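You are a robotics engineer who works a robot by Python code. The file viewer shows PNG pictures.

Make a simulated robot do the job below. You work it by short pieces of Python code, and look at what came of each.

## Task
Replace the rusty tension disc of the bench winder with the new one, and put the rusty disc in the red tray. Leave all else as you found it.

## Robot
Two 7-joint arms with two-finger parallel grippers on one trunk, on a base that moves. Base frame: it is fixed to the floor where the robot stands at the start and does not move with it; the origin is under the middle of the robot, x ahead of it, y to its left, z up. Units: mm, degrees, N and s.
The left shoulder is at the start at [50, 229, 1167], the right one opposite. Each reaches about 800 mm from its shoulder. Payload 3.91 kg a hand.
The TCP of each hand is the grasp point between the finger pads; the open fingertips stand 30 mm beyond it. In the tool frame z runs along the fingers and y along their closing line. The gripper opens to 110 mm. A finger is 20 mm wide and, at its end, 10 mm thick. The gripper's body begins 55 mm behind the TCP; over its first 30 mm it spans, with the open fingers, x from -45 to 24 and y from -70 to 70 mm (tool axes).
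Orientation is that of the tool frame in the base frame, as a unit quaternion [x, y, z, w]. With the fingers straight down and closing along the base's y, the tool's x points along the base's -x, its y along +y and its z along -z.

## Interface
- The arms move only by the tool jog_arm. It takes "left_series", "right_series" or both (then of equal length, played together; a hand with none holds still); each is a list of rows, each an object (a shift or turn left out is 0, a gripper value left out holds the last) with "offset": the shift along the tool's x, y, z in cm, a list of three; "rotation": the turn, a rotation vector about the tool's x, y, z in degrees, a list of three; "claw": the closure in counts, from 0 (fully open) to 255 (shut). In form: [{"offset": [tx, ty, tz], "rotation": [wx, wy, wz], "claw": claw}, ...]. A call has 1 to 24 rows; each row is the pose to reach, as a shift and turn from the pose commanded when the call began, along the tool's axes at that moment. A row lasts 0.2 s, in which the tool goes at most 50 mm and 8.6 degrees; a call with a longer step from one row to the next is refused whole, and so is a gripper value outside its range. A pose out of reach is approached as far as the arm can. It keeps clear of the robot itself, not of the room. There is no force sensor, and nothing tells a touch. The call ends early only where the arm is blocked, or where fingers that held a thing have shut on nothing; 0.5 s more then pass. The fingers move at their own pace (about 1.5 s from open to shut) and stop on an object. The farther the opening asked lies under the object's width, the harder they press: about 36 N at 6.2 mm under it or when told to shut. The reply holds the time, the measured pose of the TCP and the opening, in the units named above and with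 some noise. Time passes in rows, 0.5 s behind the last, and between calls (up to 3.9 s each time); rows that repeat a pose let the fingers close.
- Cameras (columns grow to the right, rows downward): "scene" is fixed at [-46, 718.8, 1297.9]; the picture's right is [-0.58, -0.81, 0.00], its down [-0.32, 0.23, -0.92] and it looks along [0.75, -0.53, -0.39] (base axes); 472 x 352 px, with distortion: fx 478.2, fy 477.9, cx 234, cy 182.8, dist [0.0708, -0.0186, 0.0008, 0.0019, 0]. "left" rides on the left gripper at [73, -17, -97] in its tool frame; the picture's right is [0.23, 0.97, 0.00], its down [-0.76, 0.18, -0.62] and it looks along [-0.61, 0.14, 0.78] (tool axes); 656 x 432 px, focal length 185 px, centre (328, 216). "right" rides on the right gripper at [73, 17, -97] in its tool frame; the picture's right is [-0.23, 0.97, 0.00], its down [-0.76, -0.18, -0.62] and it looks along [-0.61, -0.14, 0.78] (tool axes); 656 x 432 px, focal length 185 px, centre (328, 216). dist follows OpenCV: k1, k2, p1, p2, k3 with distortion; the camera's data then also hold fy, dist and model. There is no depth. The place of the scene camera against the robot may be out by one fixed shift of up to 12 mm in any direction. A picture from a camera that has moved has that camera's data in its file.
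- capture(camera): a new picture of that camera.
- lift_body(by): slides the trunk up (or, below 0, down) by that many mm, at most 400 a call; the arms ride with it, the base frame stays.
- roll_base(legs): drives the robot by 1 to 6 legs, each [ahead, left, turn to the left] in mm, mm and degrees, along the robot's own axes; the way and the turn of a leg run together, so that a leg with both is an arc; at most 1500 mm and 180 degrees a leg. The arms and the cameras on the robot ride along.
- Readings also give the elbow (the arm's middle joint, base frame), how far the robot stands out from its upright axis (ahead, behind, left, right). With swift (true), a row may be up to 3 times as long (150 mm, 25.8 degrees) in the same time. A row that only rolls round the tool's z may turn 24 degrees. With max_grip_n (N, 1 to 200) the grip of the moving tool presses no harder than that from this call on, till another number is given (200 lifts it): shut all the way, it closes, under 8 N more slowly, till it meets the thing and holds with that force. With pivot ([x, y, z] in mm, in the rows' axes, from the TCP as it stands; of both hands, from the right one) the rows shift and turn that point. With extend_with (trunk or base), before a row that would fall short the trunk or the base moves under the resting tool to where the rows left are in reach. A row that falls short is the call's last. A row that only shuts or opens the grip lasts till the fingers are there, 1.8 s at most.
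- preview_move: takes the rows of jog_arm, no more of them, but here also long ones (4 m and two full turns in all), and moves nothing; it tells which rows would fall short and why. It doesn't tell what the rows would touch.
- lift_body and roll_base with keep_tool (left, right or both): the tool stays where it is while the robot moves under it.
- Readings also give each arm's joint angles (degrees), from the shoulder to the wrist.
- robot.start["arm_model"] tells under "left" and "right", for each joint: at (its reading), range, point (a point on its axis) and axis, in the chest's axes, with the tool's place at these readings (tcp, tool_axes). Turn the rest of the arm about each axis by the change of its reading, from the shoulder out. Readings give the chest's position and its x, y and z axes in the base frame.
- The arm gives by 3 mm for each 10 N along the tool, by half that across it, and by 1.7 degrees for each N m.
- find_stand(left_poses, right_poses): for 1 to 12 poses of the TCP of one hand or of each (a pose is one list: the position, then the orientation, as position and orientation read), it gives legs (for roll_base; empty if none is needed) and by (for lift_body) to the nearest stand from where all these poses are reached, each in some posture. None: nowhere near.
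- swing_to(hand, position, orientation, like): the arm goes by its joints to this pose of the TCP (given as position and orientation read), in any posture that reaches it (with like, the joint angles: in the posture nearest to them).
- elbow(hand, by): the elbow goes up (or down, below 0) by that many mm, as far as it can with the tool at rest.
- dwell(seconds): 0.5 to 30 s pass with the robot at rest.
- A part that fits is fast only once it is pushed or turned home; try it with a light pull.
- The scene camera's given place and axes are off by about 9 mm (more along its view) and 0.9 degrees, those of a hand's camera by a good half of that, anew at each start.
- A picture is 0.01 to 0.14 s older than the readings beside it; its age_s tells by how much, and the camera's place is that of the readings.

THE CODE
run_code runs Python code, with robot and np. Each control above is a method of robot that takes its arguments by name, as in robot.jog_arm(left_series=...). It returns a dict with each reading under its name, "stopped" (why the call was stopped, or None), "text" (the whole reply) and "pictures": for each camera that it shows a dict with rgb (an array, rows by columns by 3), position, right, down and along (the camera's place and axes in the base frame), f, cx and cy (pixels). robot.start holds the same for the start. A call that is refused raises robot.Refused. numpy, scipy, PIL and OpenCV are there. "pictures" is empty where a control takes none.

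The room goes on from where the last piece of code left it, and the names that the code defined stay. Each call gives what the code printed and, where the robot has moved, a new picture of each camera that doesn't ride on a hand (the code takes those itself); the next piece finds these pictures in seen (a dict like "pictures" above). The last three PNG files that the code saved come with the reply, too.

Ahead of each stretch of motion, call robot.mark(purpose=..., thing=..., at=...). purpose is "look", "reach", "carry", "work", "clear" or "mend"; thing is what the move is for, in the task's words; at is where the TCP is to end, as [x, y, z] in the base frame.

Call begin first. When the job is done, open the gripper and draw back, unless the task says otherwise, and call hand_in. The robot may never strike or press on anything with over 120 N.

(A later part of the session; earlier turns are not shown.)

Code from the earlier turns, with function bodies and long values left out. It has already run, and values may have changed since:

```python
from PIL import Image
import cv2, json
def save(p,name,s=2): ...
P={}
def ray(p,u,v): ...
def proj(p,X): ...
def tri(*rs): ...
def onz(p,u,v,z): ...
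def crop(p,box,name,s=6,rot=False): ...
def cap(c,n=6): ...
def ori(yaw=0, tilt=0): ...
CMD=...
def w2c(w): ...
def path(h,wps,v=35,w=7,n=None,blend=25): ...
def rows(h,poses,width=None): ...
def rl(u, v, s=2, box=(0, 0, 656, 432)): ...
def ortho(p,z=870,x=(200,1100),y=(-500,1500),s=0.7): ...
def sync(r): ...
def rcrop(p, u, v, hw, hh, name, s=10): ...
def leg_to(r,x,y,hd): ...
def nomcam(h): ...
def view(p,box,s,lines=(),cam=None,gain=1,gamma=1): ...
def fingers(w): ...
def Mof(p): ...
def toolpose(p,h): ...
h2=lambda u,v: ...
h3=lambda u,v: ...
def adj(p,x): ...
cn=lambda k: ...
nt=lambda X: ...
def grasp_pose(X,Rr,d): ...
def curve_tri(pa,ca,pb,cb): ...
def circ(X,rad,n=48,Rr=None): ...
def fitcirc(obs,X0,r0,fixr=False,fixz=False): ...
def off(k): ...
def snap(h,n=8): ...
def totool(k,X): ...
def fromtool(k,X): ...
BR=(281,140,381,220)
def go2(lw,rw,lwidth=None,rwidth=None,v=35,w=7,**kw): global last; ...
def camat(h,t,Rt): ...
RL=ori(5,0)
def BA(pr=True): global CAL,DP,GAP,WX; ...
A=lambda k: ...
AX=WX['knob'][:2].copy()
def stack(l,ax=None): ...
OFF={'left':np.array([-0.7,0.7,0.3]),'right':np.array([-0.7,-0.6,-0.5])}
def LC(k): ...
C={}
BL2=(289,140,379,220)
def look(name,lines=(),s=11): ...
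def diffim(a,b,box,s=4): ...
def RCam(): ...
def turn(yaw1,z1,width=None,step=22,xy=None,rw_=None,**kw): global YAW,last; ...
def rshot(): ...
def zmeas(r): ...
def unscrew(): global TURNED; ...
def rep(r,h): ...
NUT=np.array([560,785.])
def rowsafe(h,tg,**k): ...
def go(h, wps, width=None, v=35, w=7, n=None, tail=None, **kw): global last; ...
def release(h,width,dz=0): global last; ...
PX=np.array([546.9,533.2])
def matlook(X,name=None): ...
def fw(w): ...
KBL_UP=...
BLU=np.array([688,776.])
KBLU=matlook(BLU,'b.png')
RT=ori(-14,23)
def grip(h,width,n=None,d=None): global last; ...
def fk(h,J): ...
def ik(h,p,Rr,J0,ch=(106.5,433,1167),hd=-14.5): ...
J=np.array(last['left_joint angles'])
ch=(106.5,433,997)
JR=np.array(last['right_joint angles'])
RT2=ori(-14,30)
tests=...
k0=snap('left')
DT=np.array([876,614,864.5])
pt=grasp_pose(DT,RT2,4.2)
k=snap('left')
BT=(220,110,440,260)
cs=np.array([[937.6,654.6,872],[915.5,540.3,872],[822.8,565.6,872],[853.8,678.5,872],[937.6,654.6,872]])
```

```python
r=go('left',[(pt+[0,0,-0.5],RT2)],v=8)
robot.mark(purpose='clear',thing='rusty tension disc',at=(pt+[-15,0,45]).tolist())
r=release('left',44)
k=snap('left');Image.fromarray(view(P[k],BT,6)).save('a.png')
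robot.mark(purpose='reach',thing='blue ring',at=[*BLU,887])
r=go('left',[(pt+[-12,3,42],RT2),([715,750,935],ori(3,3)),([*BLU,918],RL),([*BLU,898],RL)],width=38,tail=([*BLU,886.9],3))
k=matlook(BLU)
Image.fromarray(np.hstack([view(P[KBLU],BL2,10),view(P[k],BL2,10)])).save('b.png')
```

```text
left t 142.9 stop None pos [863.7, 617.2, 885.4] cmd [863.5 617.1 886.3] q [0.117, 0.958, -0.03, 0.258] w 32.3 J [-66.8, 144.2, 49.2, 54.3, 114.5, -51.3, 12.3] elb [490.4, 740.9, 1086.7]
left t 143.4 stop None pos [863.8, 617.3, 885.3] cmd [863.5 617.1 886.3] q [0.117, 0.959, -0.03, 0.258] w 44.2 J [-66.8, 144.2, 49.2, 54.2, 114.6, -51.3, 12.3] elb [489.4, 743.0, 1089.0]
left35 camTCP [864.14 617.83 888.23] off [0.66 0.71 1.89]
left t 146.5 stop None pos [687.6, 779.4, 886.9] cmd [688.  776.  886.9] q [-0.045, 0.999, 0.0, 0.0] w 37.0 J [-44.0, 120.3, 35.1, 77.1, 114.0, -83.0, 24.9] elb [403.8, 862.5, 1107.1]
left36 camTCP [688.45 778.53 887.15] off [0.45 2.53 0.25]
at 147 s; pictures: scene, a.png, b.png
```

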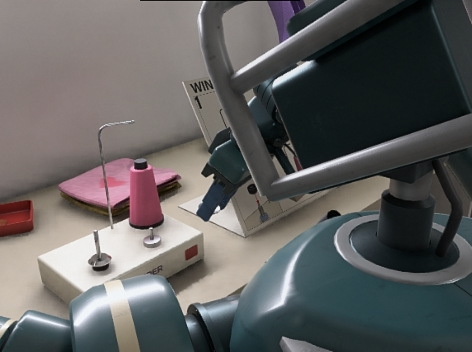

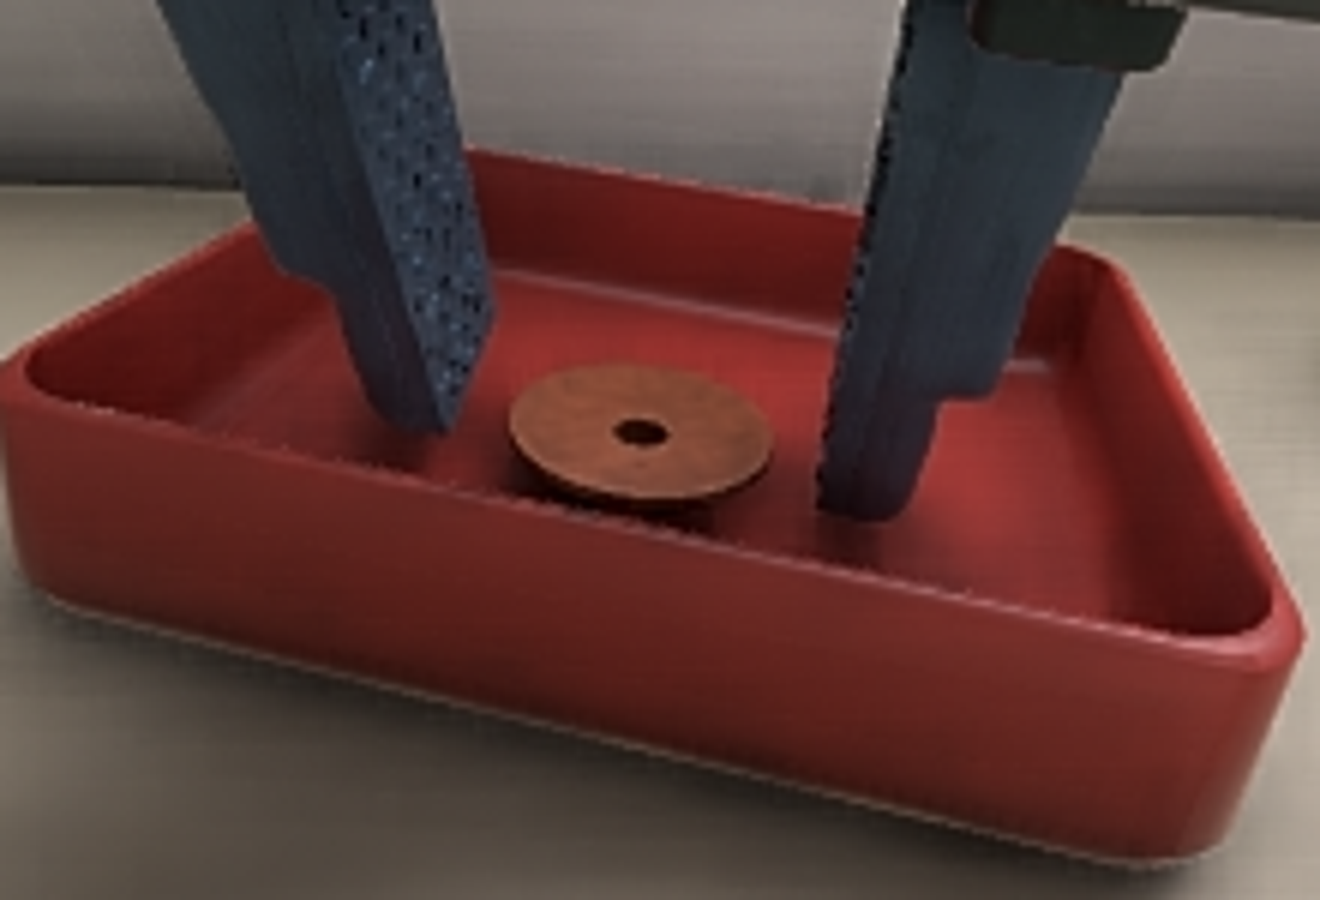

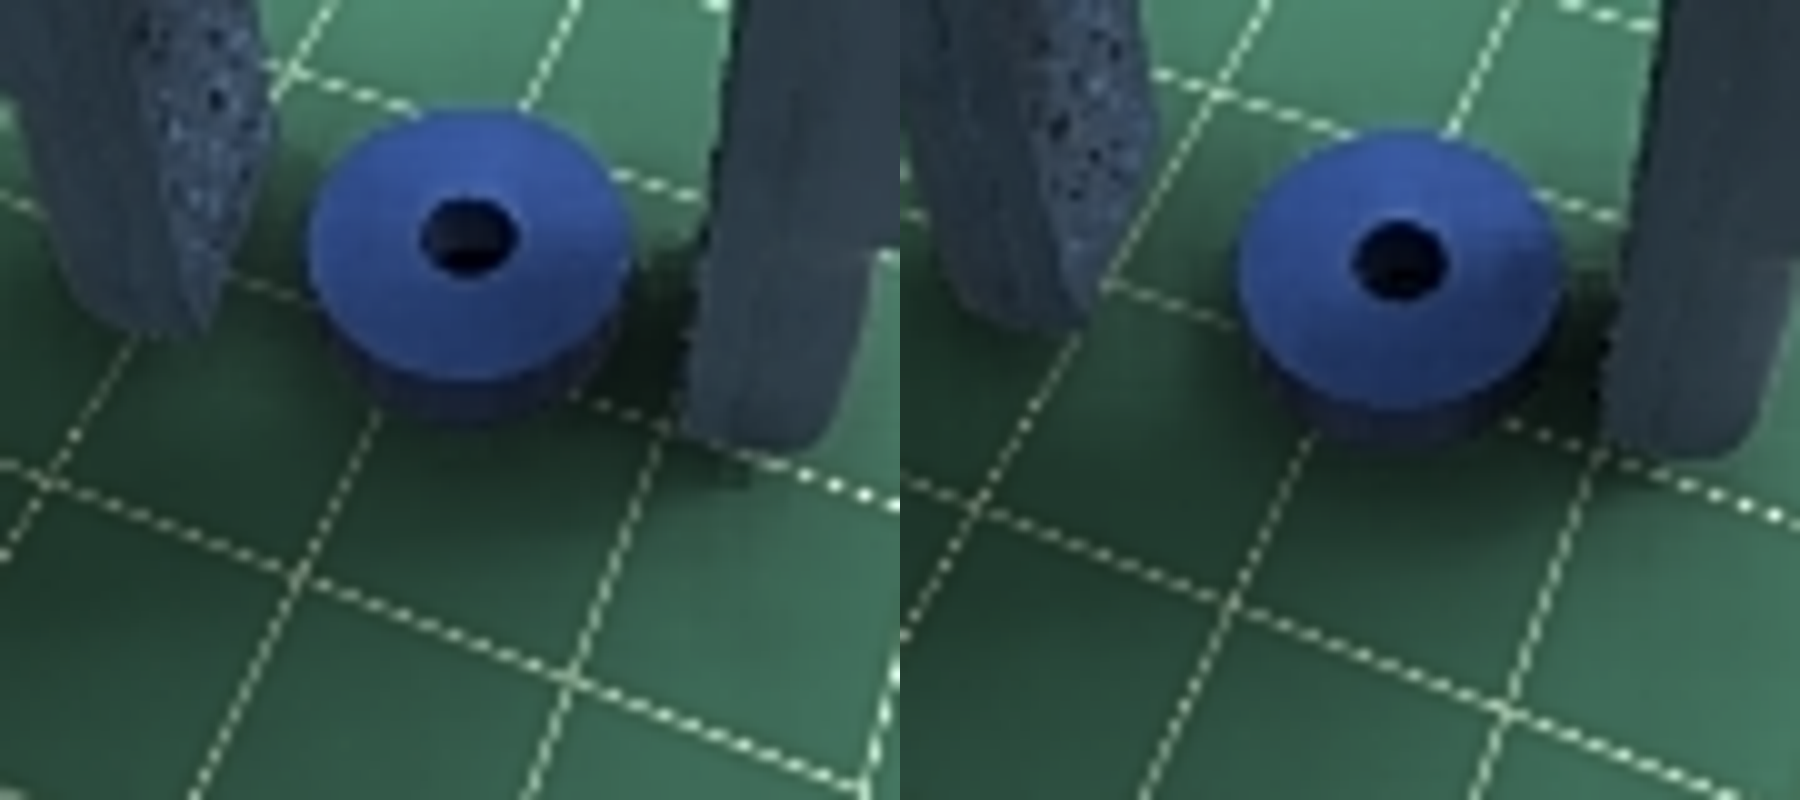

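```python
def delta(c,uv_now,uv_ref,z,s=10,box=BL2):
    o,d=ray(c,*rl(*uv_now,s,box));a=o+d*(z-o[2])/d[2];o,d=ray(c,*rl(*uv_ref,s,box));b=o+d*(z-o[2])/d[2];return a-b
d=delta(C[k],(501,260),(469,236),861.5);print(d)
r=grip('left',0,12,d)
k=matlook(BLU)
Image.fromarray(np.hstack([view(P[KBL_UP],BL2,10),view(P[k],BL2,10)])).save('b.png')
# the held new disc in the right tool frame
t,Rt=toolpose(adj(P['right10'],DP['right10']),'right');HOLE=Rt.inv().apply(WX['hole']-t);print('hole in tool',HOLE)
LW=([600,690,990],ori(-65,25))
print((np.array([656,432])-proj(camat('left',*LW),[[*AX,905],[*AX,963],[*AX,980]]))*2)
print(ik('left',*LW,np.array(r['left_joint angles']),ch))
q=cap('right',12);crop(q,(0,0,656,432),'a.png',2,True)
Image.fromarray(np.hstack([view(P['right8'],BR,9,gamma=.7),view(q,BR,9)])).save('c.png')
```

```text
[-1.3090391  -2.93291015  0.        ]
left t 148.2 stop None pos [685.9, 774.6, 888.0] cmd [686.7 773.1 886.9] q [-0.046, 0.999, 0.0, 0.0] w 23.1 J [-43.7, 120.4, 35.1, 77.7, 113.9, -82.9, 25.6] elb [399.1, 861.4, 1107.1]
left37 camTCP [688.68 776.27 888.7 ] off [1.99 3.21 1.8 ]
hole in tool [-3.20833527  0.12927131 27.67493378]
[[843.78924194 498.93193519]
 [874.62536794 419.5941583 ]
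 [885.08483222 392.68316945]]
(array([-28., 101.,  51., 104., 117., -87., -25.]), 0.0)
at 148 s; pictures: scene, b.png, a.png, c.png
```

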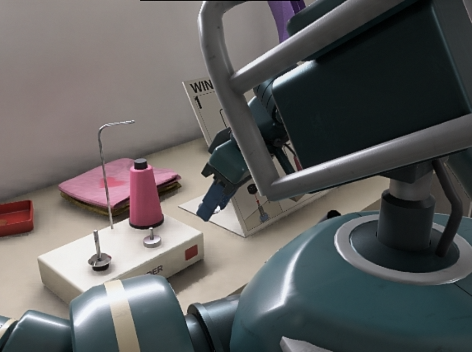

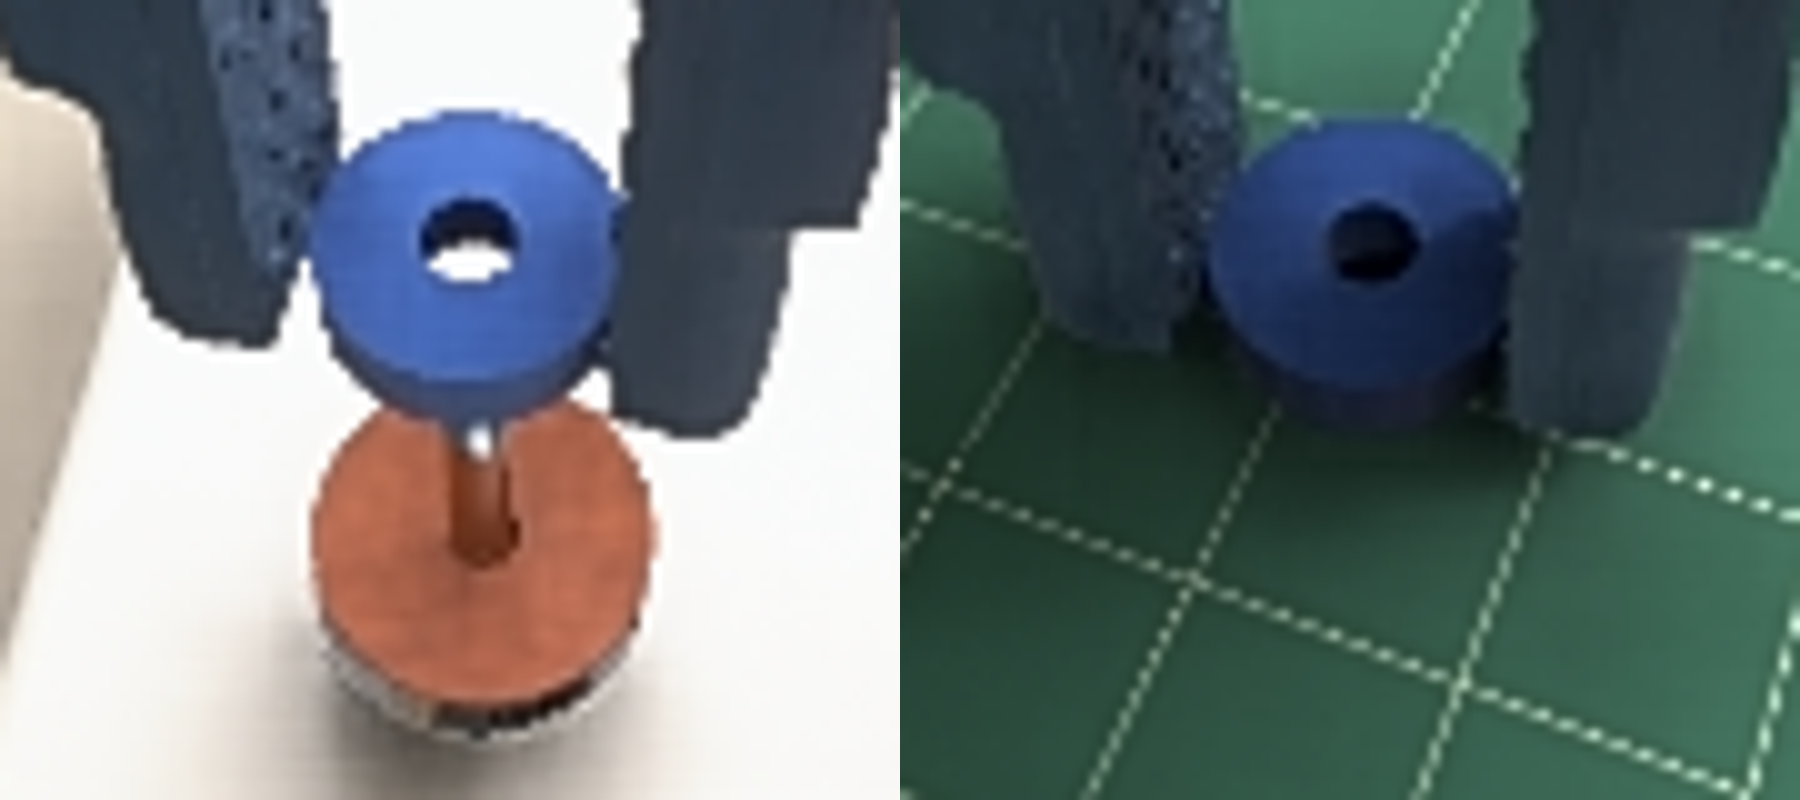

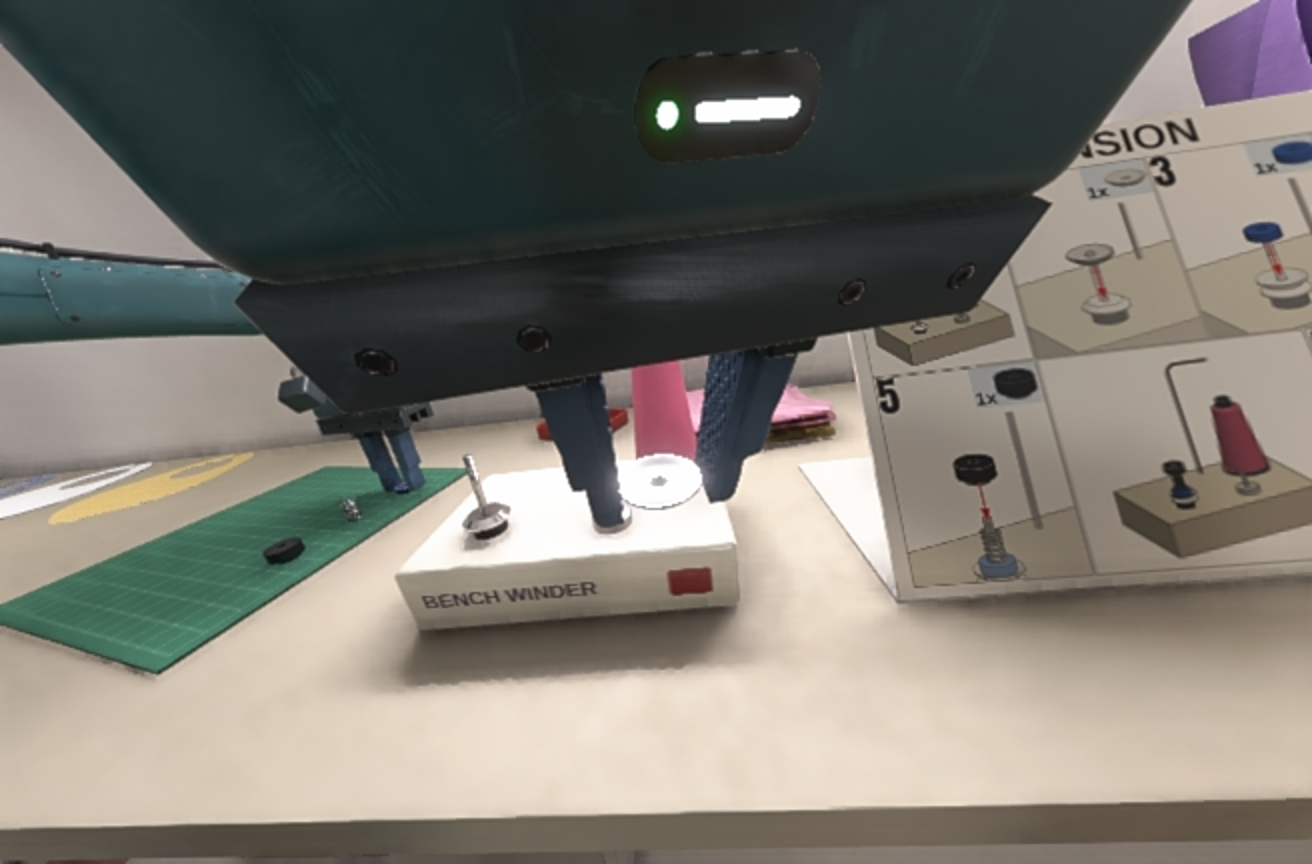

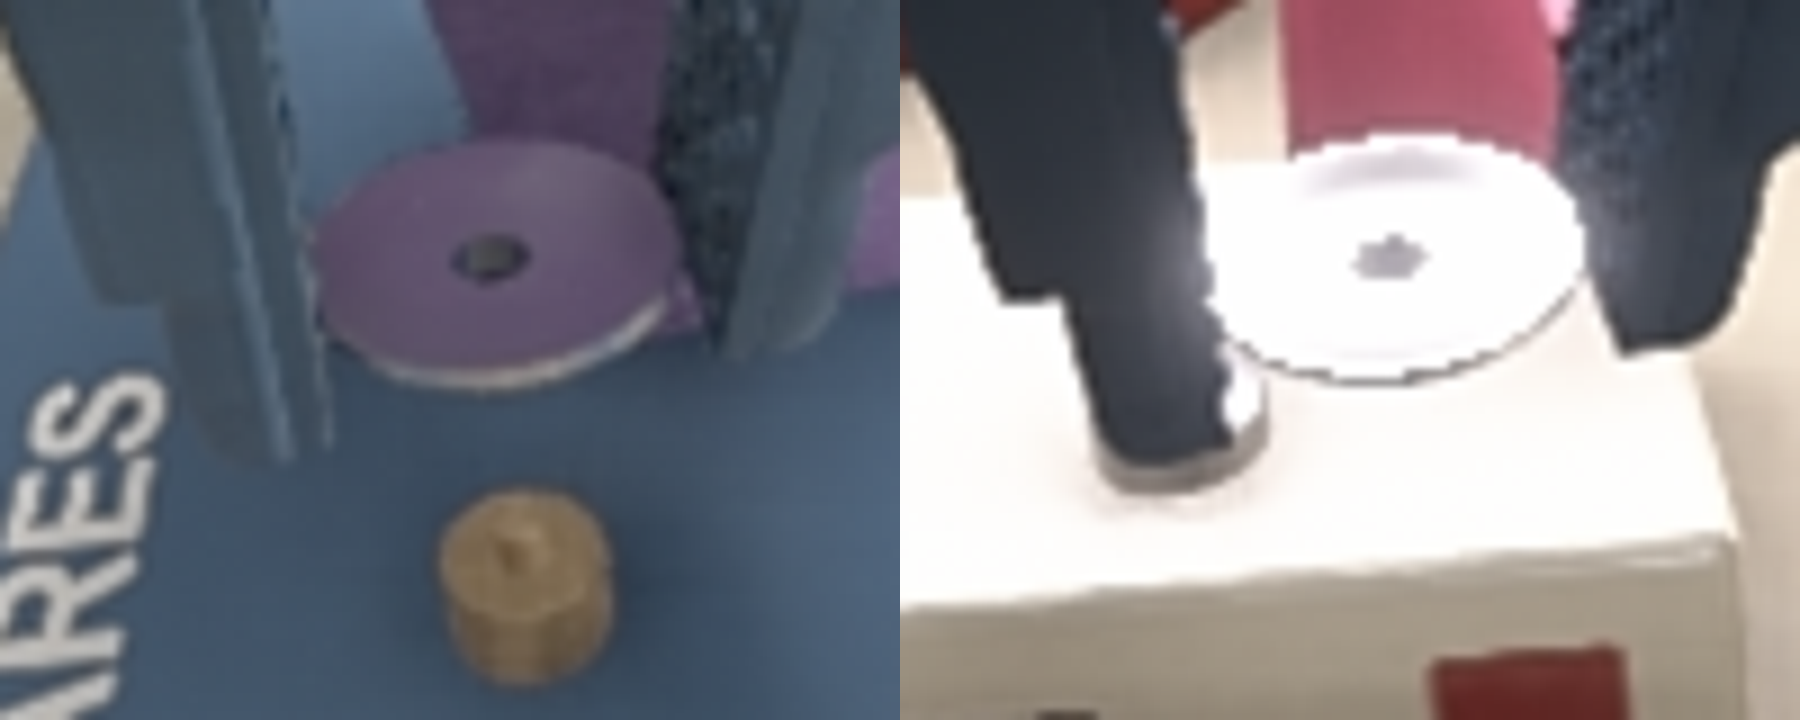

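```python
LW=([603,638,982],ori(-62,25));RR=ori(40,22)
print((np.array([656,432])-proj(camat('left',*LW),[[*AX,905],[*AX,963],[*AX,980]]))*2)
HOLE=np.array([-1.8,0,26.5])
pr=np.array([*AX,976])-RR.apply(HOLE)-OFF['right'];print(pr)
lw=[([*CMD['left'][0][:2],925],ori(0,0)),([640,700,975],ori(-35,14)),LW];rw=[(pr+[-20,-30,14],ori(37,24)),(pr+[0,0,8],RR),(pr,RR)]
n=max(len(path('left',lw,30,7.5)),len(path('right',rw,30,7.5)))
t=robot.preview_move(left_series=rows('left',path('left',lw,30,7.5,n)),right_series=rows('right',path('right',rw,30,7.5,n)))['text'];print(n,t)
if t.startswith('every'):
    robot.mark(purpose='carry',thing='new tension disc',at=(pr-[0,0,53]).tolist())
    r=go2(lw,rw,v=30,w=7.5)
    def look2(name,lines=(),s=11):
        global cl,cr,BLs
        kl=snap('left');cl=C[kl]=LC(kl);kr=snap('right');cr=RCam();cr['rgb']=P[kr]['rgb'];C[kr]=cr
        u=proj(cl,[*AX,950]).astype(int);BLs=(int(u[0]-40),int(u[1]-42),int(u[0]+40),int(u[1]+48))
        Image.fromarray(np.hstack([view(cl,BLs,s,lines),view(cr,BR2,s,lines)])).save(name);return kl,kr
    BR2=(286,125,366,215)
    look2('a.png',stack([(976,16.3),(976,3.3),(963,3),(918.3,3),(913.5,16.3),(903.5,12)]))
    S=cap('scene',12);Image.fromarray(view(adj(S,CAL['scene']),(58,195,138,285),11,stack([(976,16.3),(963,3),(903.5,12)]))[::-1,::-1]).save('b.png')
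```

```text
[[843.07668879 539.57232343]
 [882.63561879 443.65361746]
 [896.60014694 409.7937666 ]]
[ 537.72012102  527.46636822 1000.39608028]
13 every row is in reach
left t 151.3 stop None pos [604.0, 638.4, 981.9] cmd [603. 638. 982.] q [0.502, 0.837, -0.111, 0.187] w 23.1 J [-27.8, 108.3, 46.7, 107.8, 117.9, -76.9, -16.3] elb [347.3, 906.0, 1090.3]
right t 151.3 stop None pos [536.5, 527.0, 999.3] cmd [ 537.7  527.5 1000.4] q [-0.338, 0.922, 0.067, 0.178] w 31.3 J [107.4, -12.0, -74.8, 74.0, -88.7, 87.1, -145.9] elb [390.5, 207.3, 1093.0]
left38 camTCP [603.51 637.42 983.87] off [ 0.51 -0.58  1.87]
right11 camTCP [537.24 527.23 999.83] off [-0.48 -0.23 -0.57]
at 151 s; pictures: scene, a.png, b.png
```

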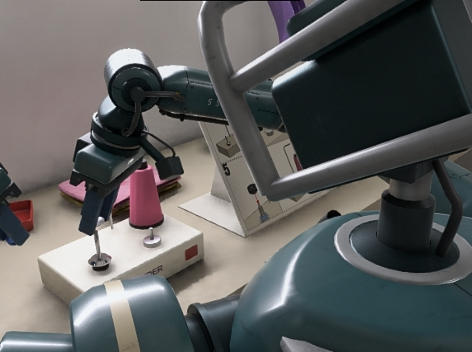

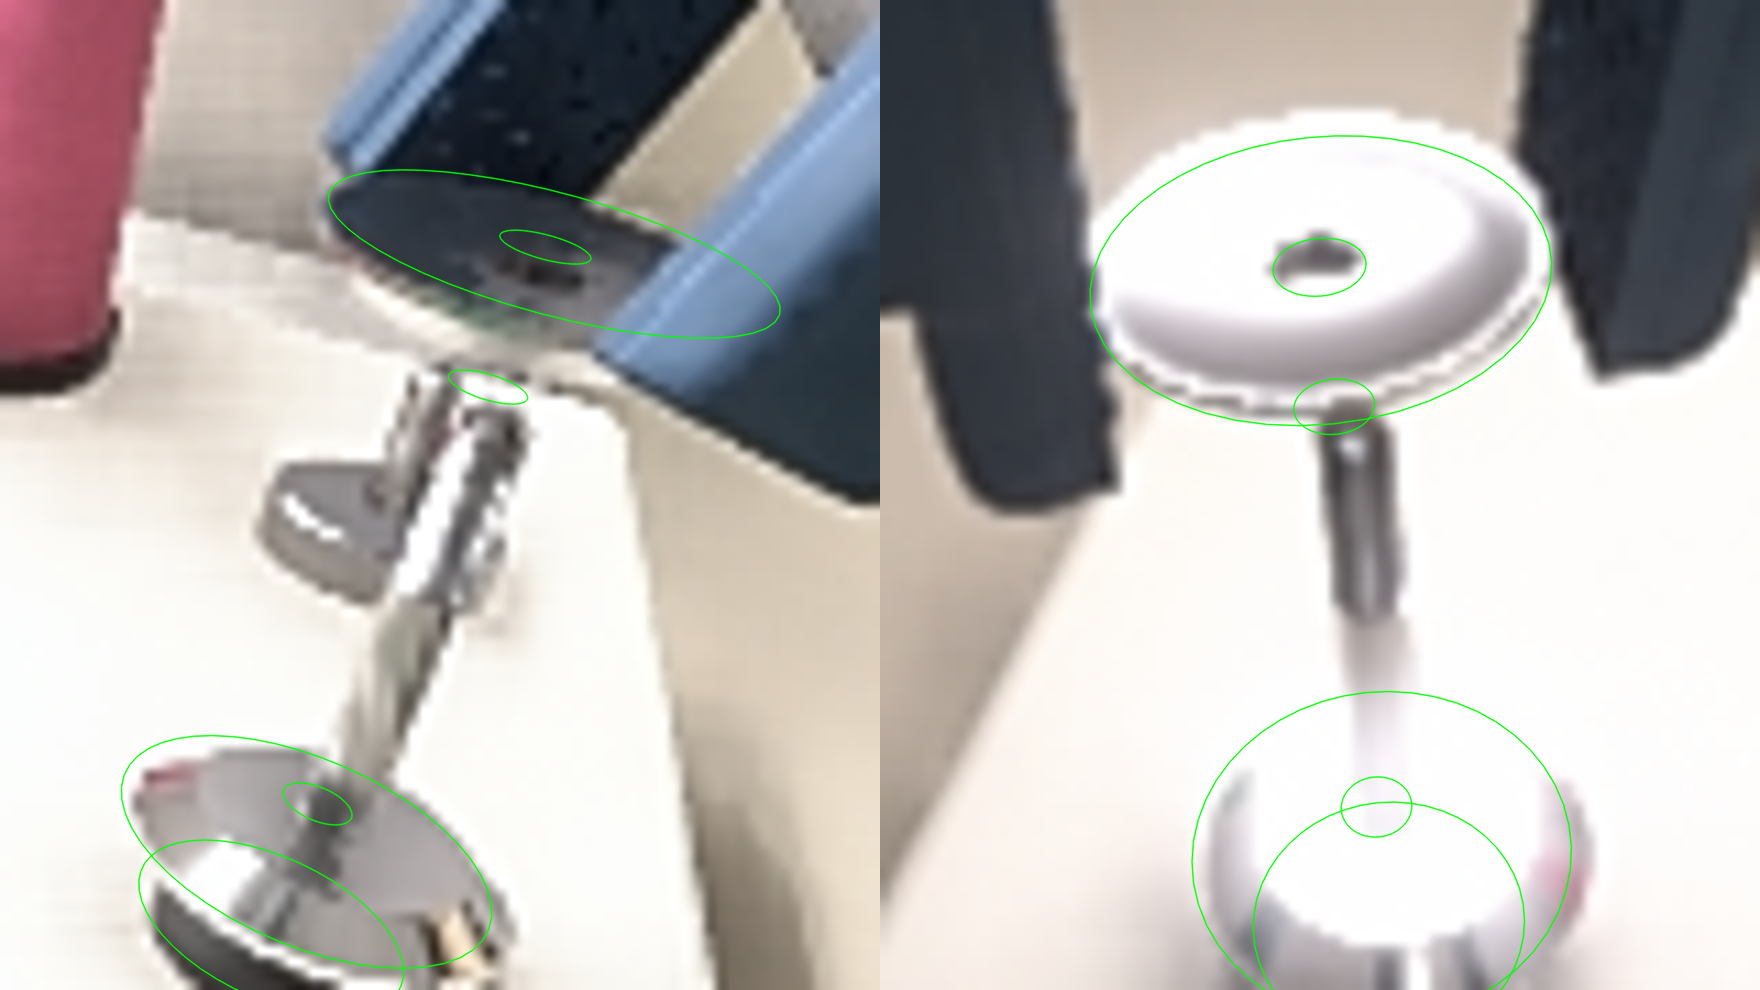

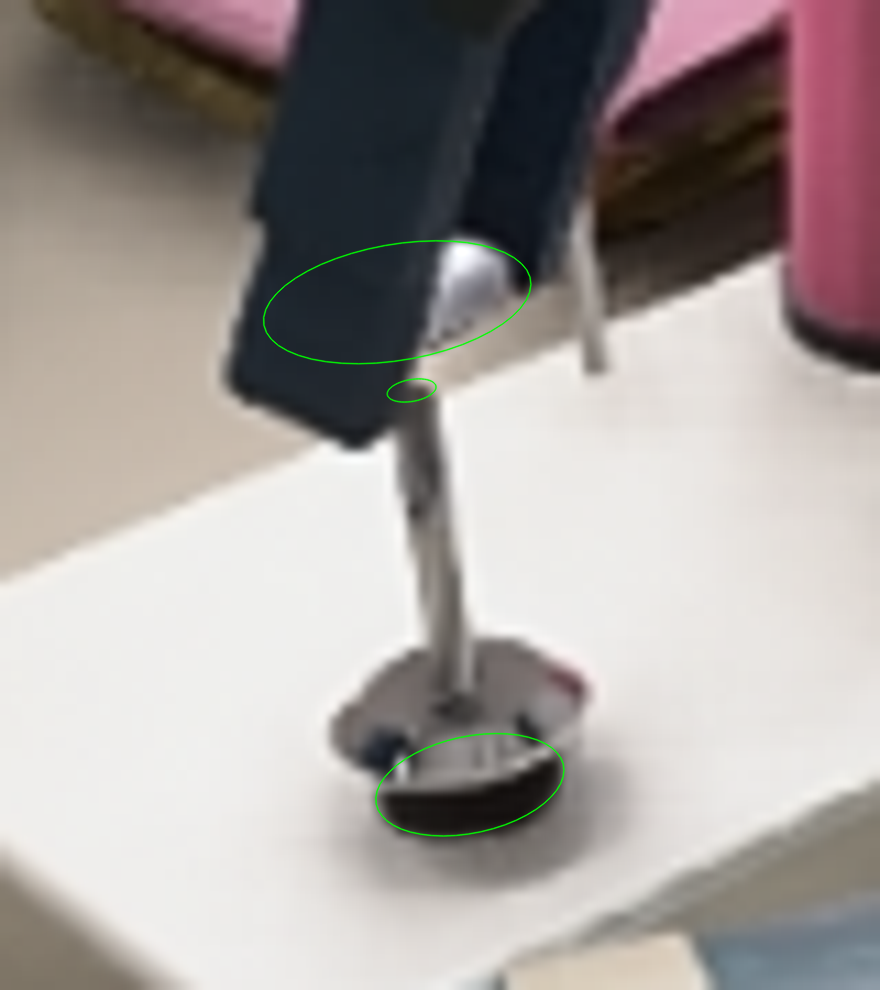

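```python
def cyl(c,X,zs=(935,985),hw=22,s=18,gamma=1,gain=1,marks=(0,)):
    # picture re-drawn on the upright plane through X that faces the camera
    a=np.array([*X[:2],0])-[*c['position'][:2],0];a/=np.linalg.norm(a);rt=np.array([a[1],-a[0],0])
    U,Z=np.meshgrid((np.arange(2*hw*s)+.5)/s-hw,zs[1]-(np.arange((zs[1]-zs[0])*s)+.5)/s)
    pts=np.array([*X[:2],0])+U.reshape(-1,1)*rt+Z.reshape(-1,1)*[0,0,1]
    uv=(proj(c,pts)-0.5).astype(np.float32).reshape(U.shape+(2,))
    im=cv2.remap((255*np.clip(np.asarray(c['rgb'])*gain/255,0,1)**gamma).astype(np.uint8),uv[...,0],uv[...,1],cv2.INTER_CUBIC)
    for m in marks: im[::6,int((hw+m)*s)]=(0,255,0);im[1::6,int((hw+m)*s)]=(0,255,0)
    return im,rt[:2]
a,rtl=cyl(cl,AX,(925,985),gamma=.7);b,rtr=cyl(cr,AX,(925,985),gamma=1.3);print(rtl,rtr)
Image.fromarray(np.hstack([a,b])).save('a.png')
c8=dict(cr);c8['rgb']=P['right8']['rgb']
a,_=cyl(cl,AX,(964,984),hw=12,s=36,gain=2.2);b,_=cyl(c8,AX,(966,986),hw=12,s=36,gain=2.2)
Image.fromarray(np.hstack([a,b])).save('b.png')
```

```text
[-0.99865763 -0.05179702] [ 0.50957721 -0.86042494]
at 151 s; pictures: a.png, b.png
```

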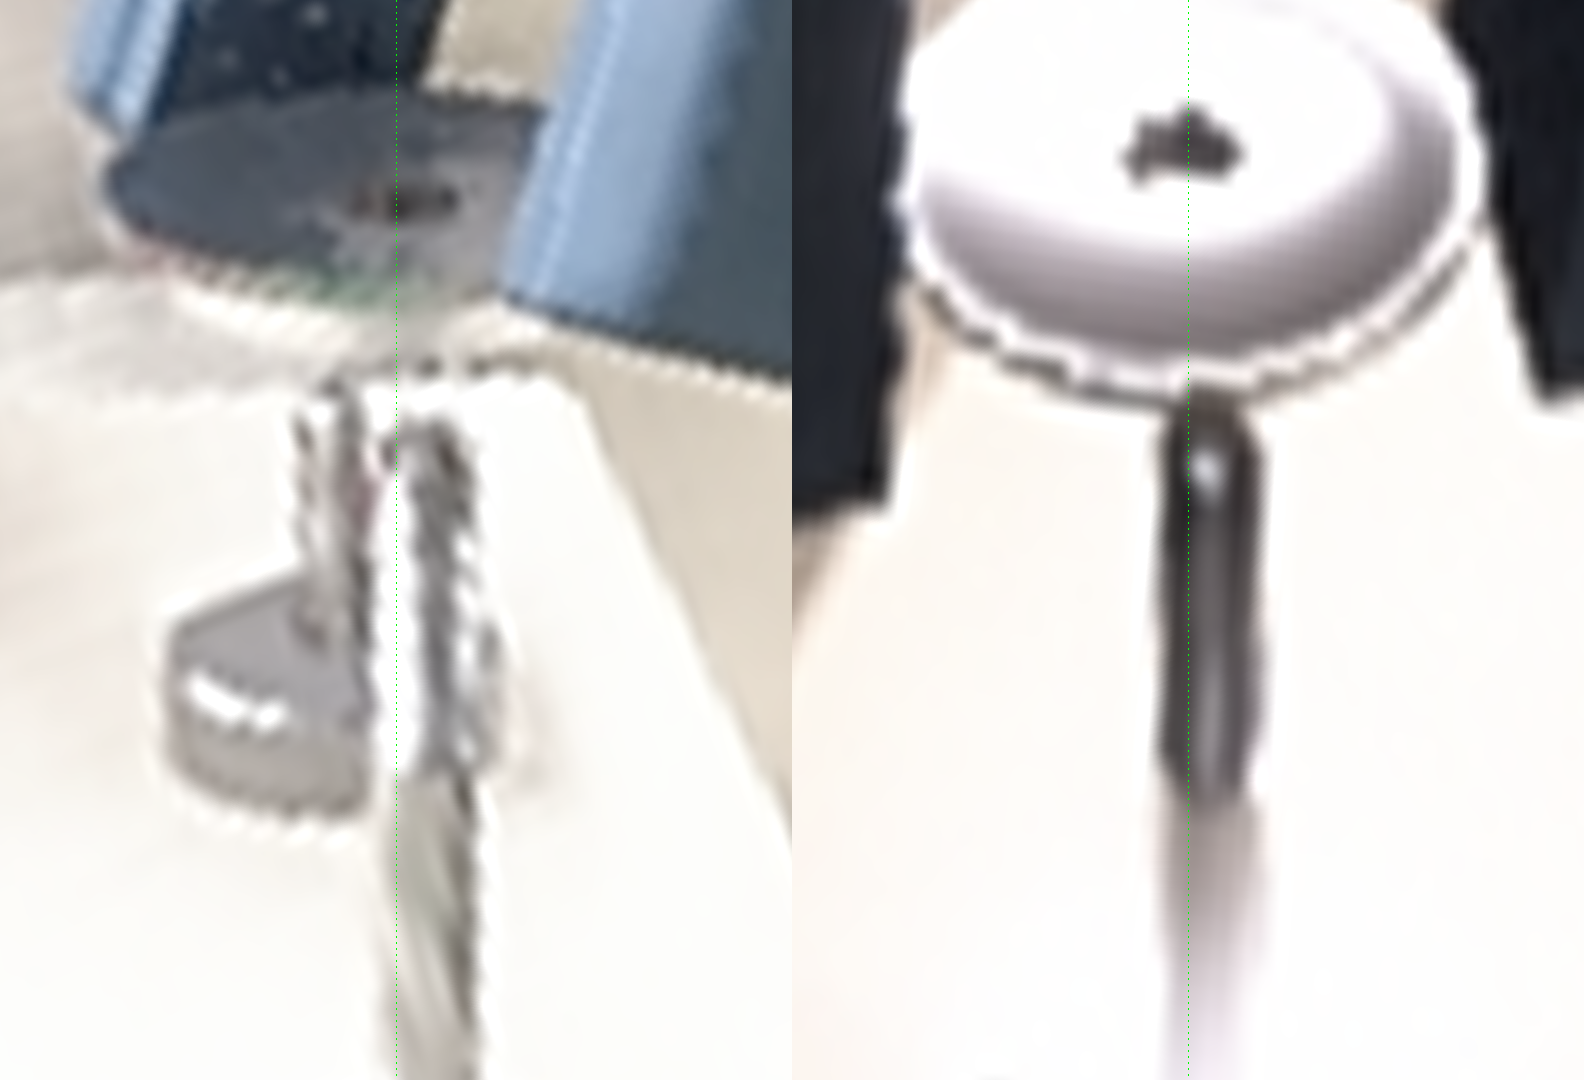

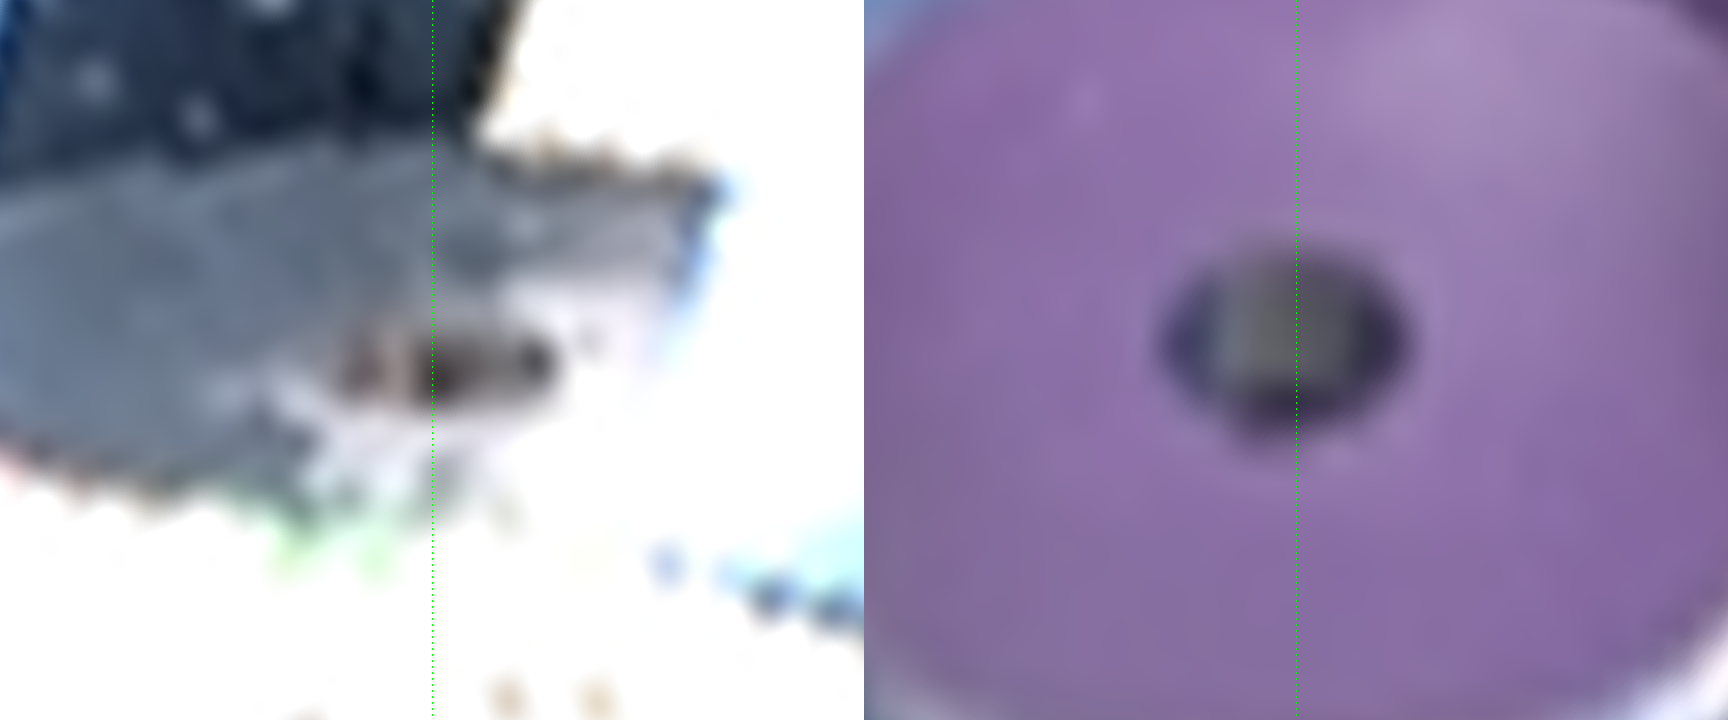

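```python
d=np.linalg.solve(np.array([rtl,rtr]),[1.55,1.58]);print(d)
r=go('right',[(CMD['right'][0]+[*d,-4.5],RR)],n=3)
look2('c.png')
def two(name='a.png'):
    a,_=cyl(cl,AX,(925,985),gamma=.7);b,_=cyl(cr,AX,(925,985),gamma=1.3);Image.fromarray(np.hstack([a,b])).save(name)
two()
```

```text
[-1.41342387 -2.67338671]
right t 152.1 stop None pos [536.4, 525.9, 995.1] cmd [536.3 524.8 995.9] q [-0.337, 0.922, 0.065, 0.178] w 31.3 J [107.1, -11.5, -75.1, 75.2, -88.9, 86.8, -145.2] elb [392.2, 205.3, 1090.0]
left39 camTCP [603.59 637.75 983.67] off [ 0.59 -0.25  1.67]
right12 camTCP [534.81 526.16 996.2 ] off [-1.49  1.37  0.3 ]
at 152 s; pictures: scene, c.png, a.png
```

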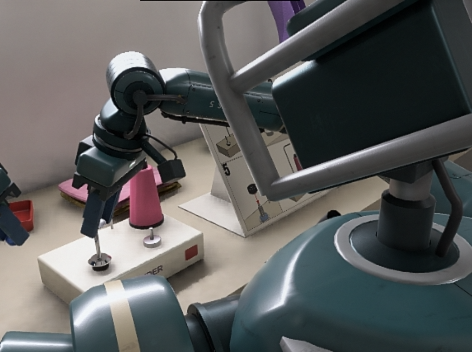

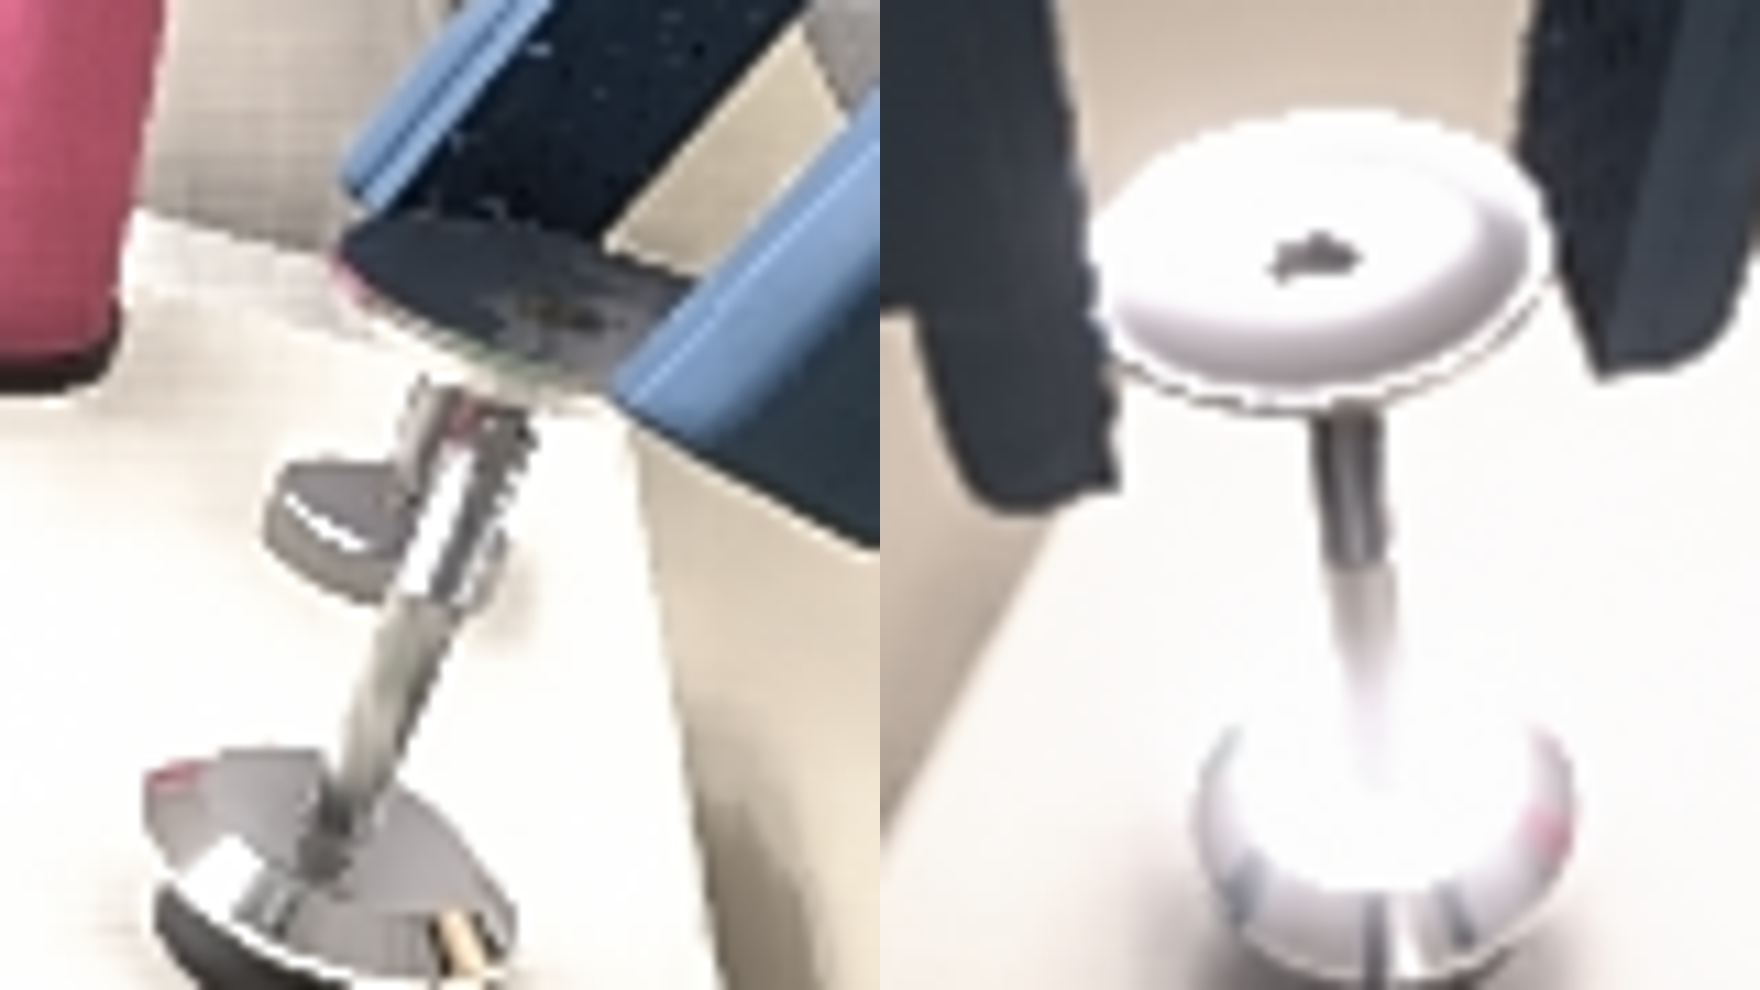

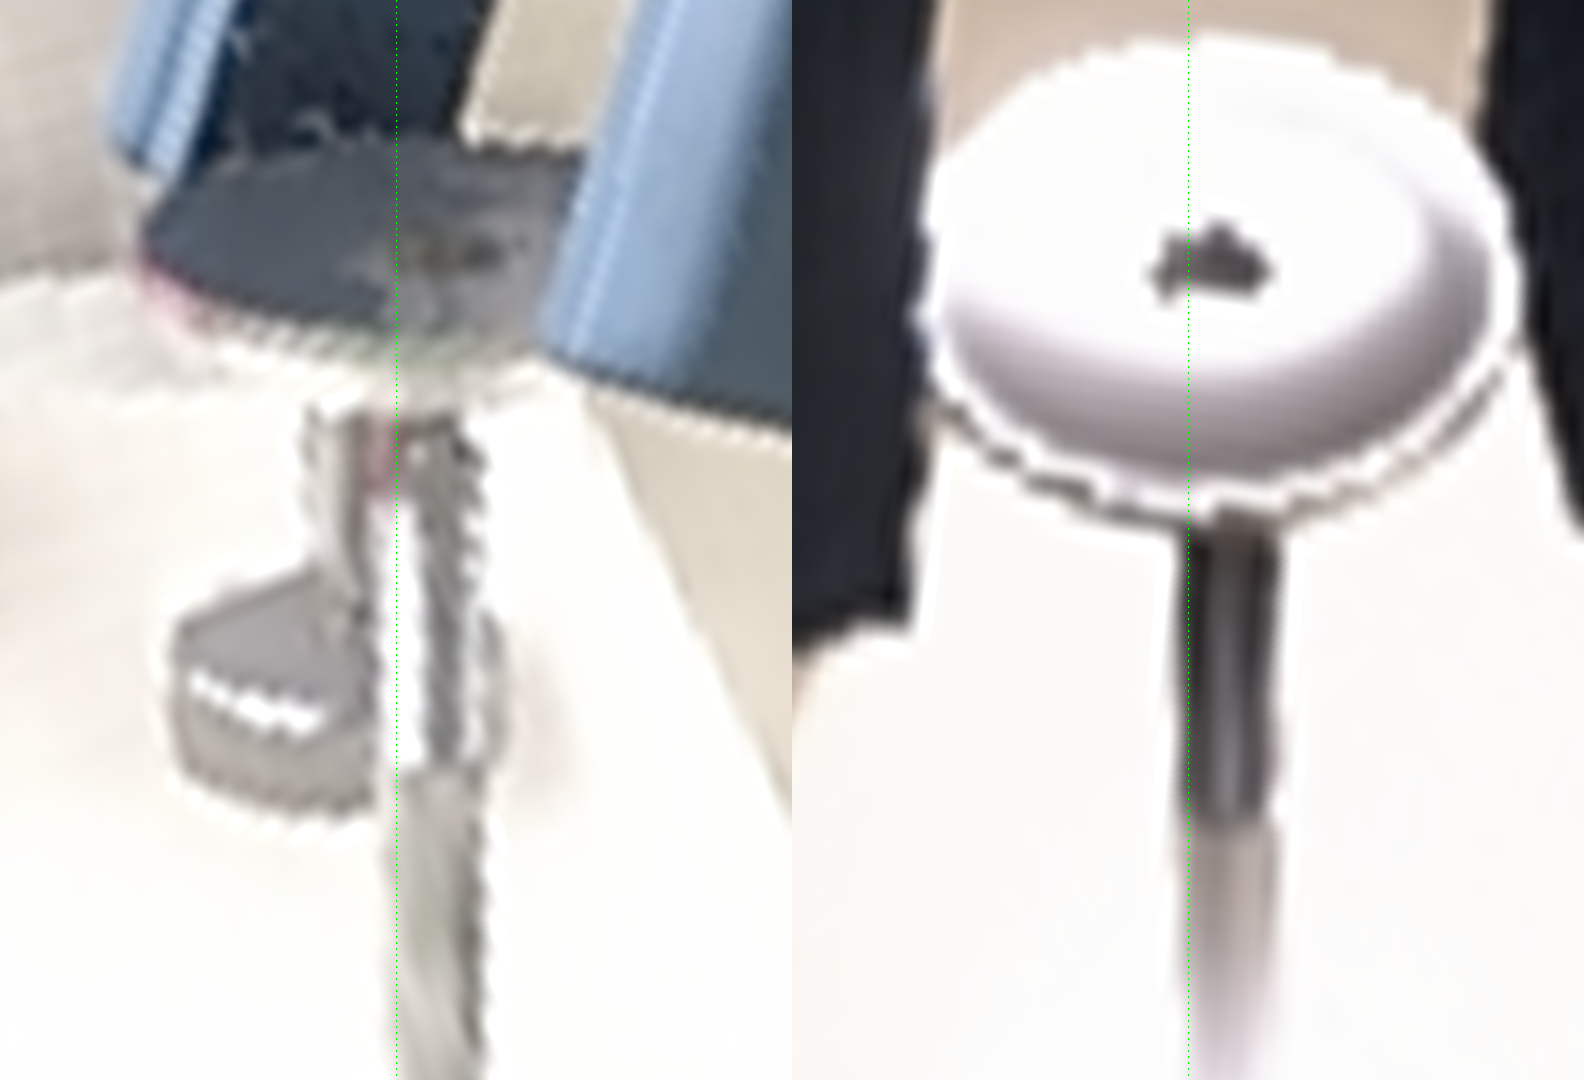

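```python
d=np.linalg.solve(np.array([rtl,rtr]),[-0.2,0.9]);p=CMD['right'][0]+[*d,-1.5]
r=go('right',[(p,RR)],n=1,tail=(p+[0,0,-9.5],4))
look2('c.png');two()
```

```text
right t 153.4 stop None pos [536.5, 525.0, 983.3] cmd [536.6 523.9 984.9] q [-0.337, 0.922, 0.065, 0.178] w 31.3 J [105.9, -11.0, -76.1, 76.7, -89.8, 85.8, -144.5] elb [395.8, 203.4, 1086.4]
left40 camTCP [603.6  637.75 983.77] off [ 0.6  -0.25  1.77]
right13 camTCP [535.82 524.74 984.53] off [-0.73  0.85 -0.36]
at 153 s; pictures: scene, c.png, a.png
```

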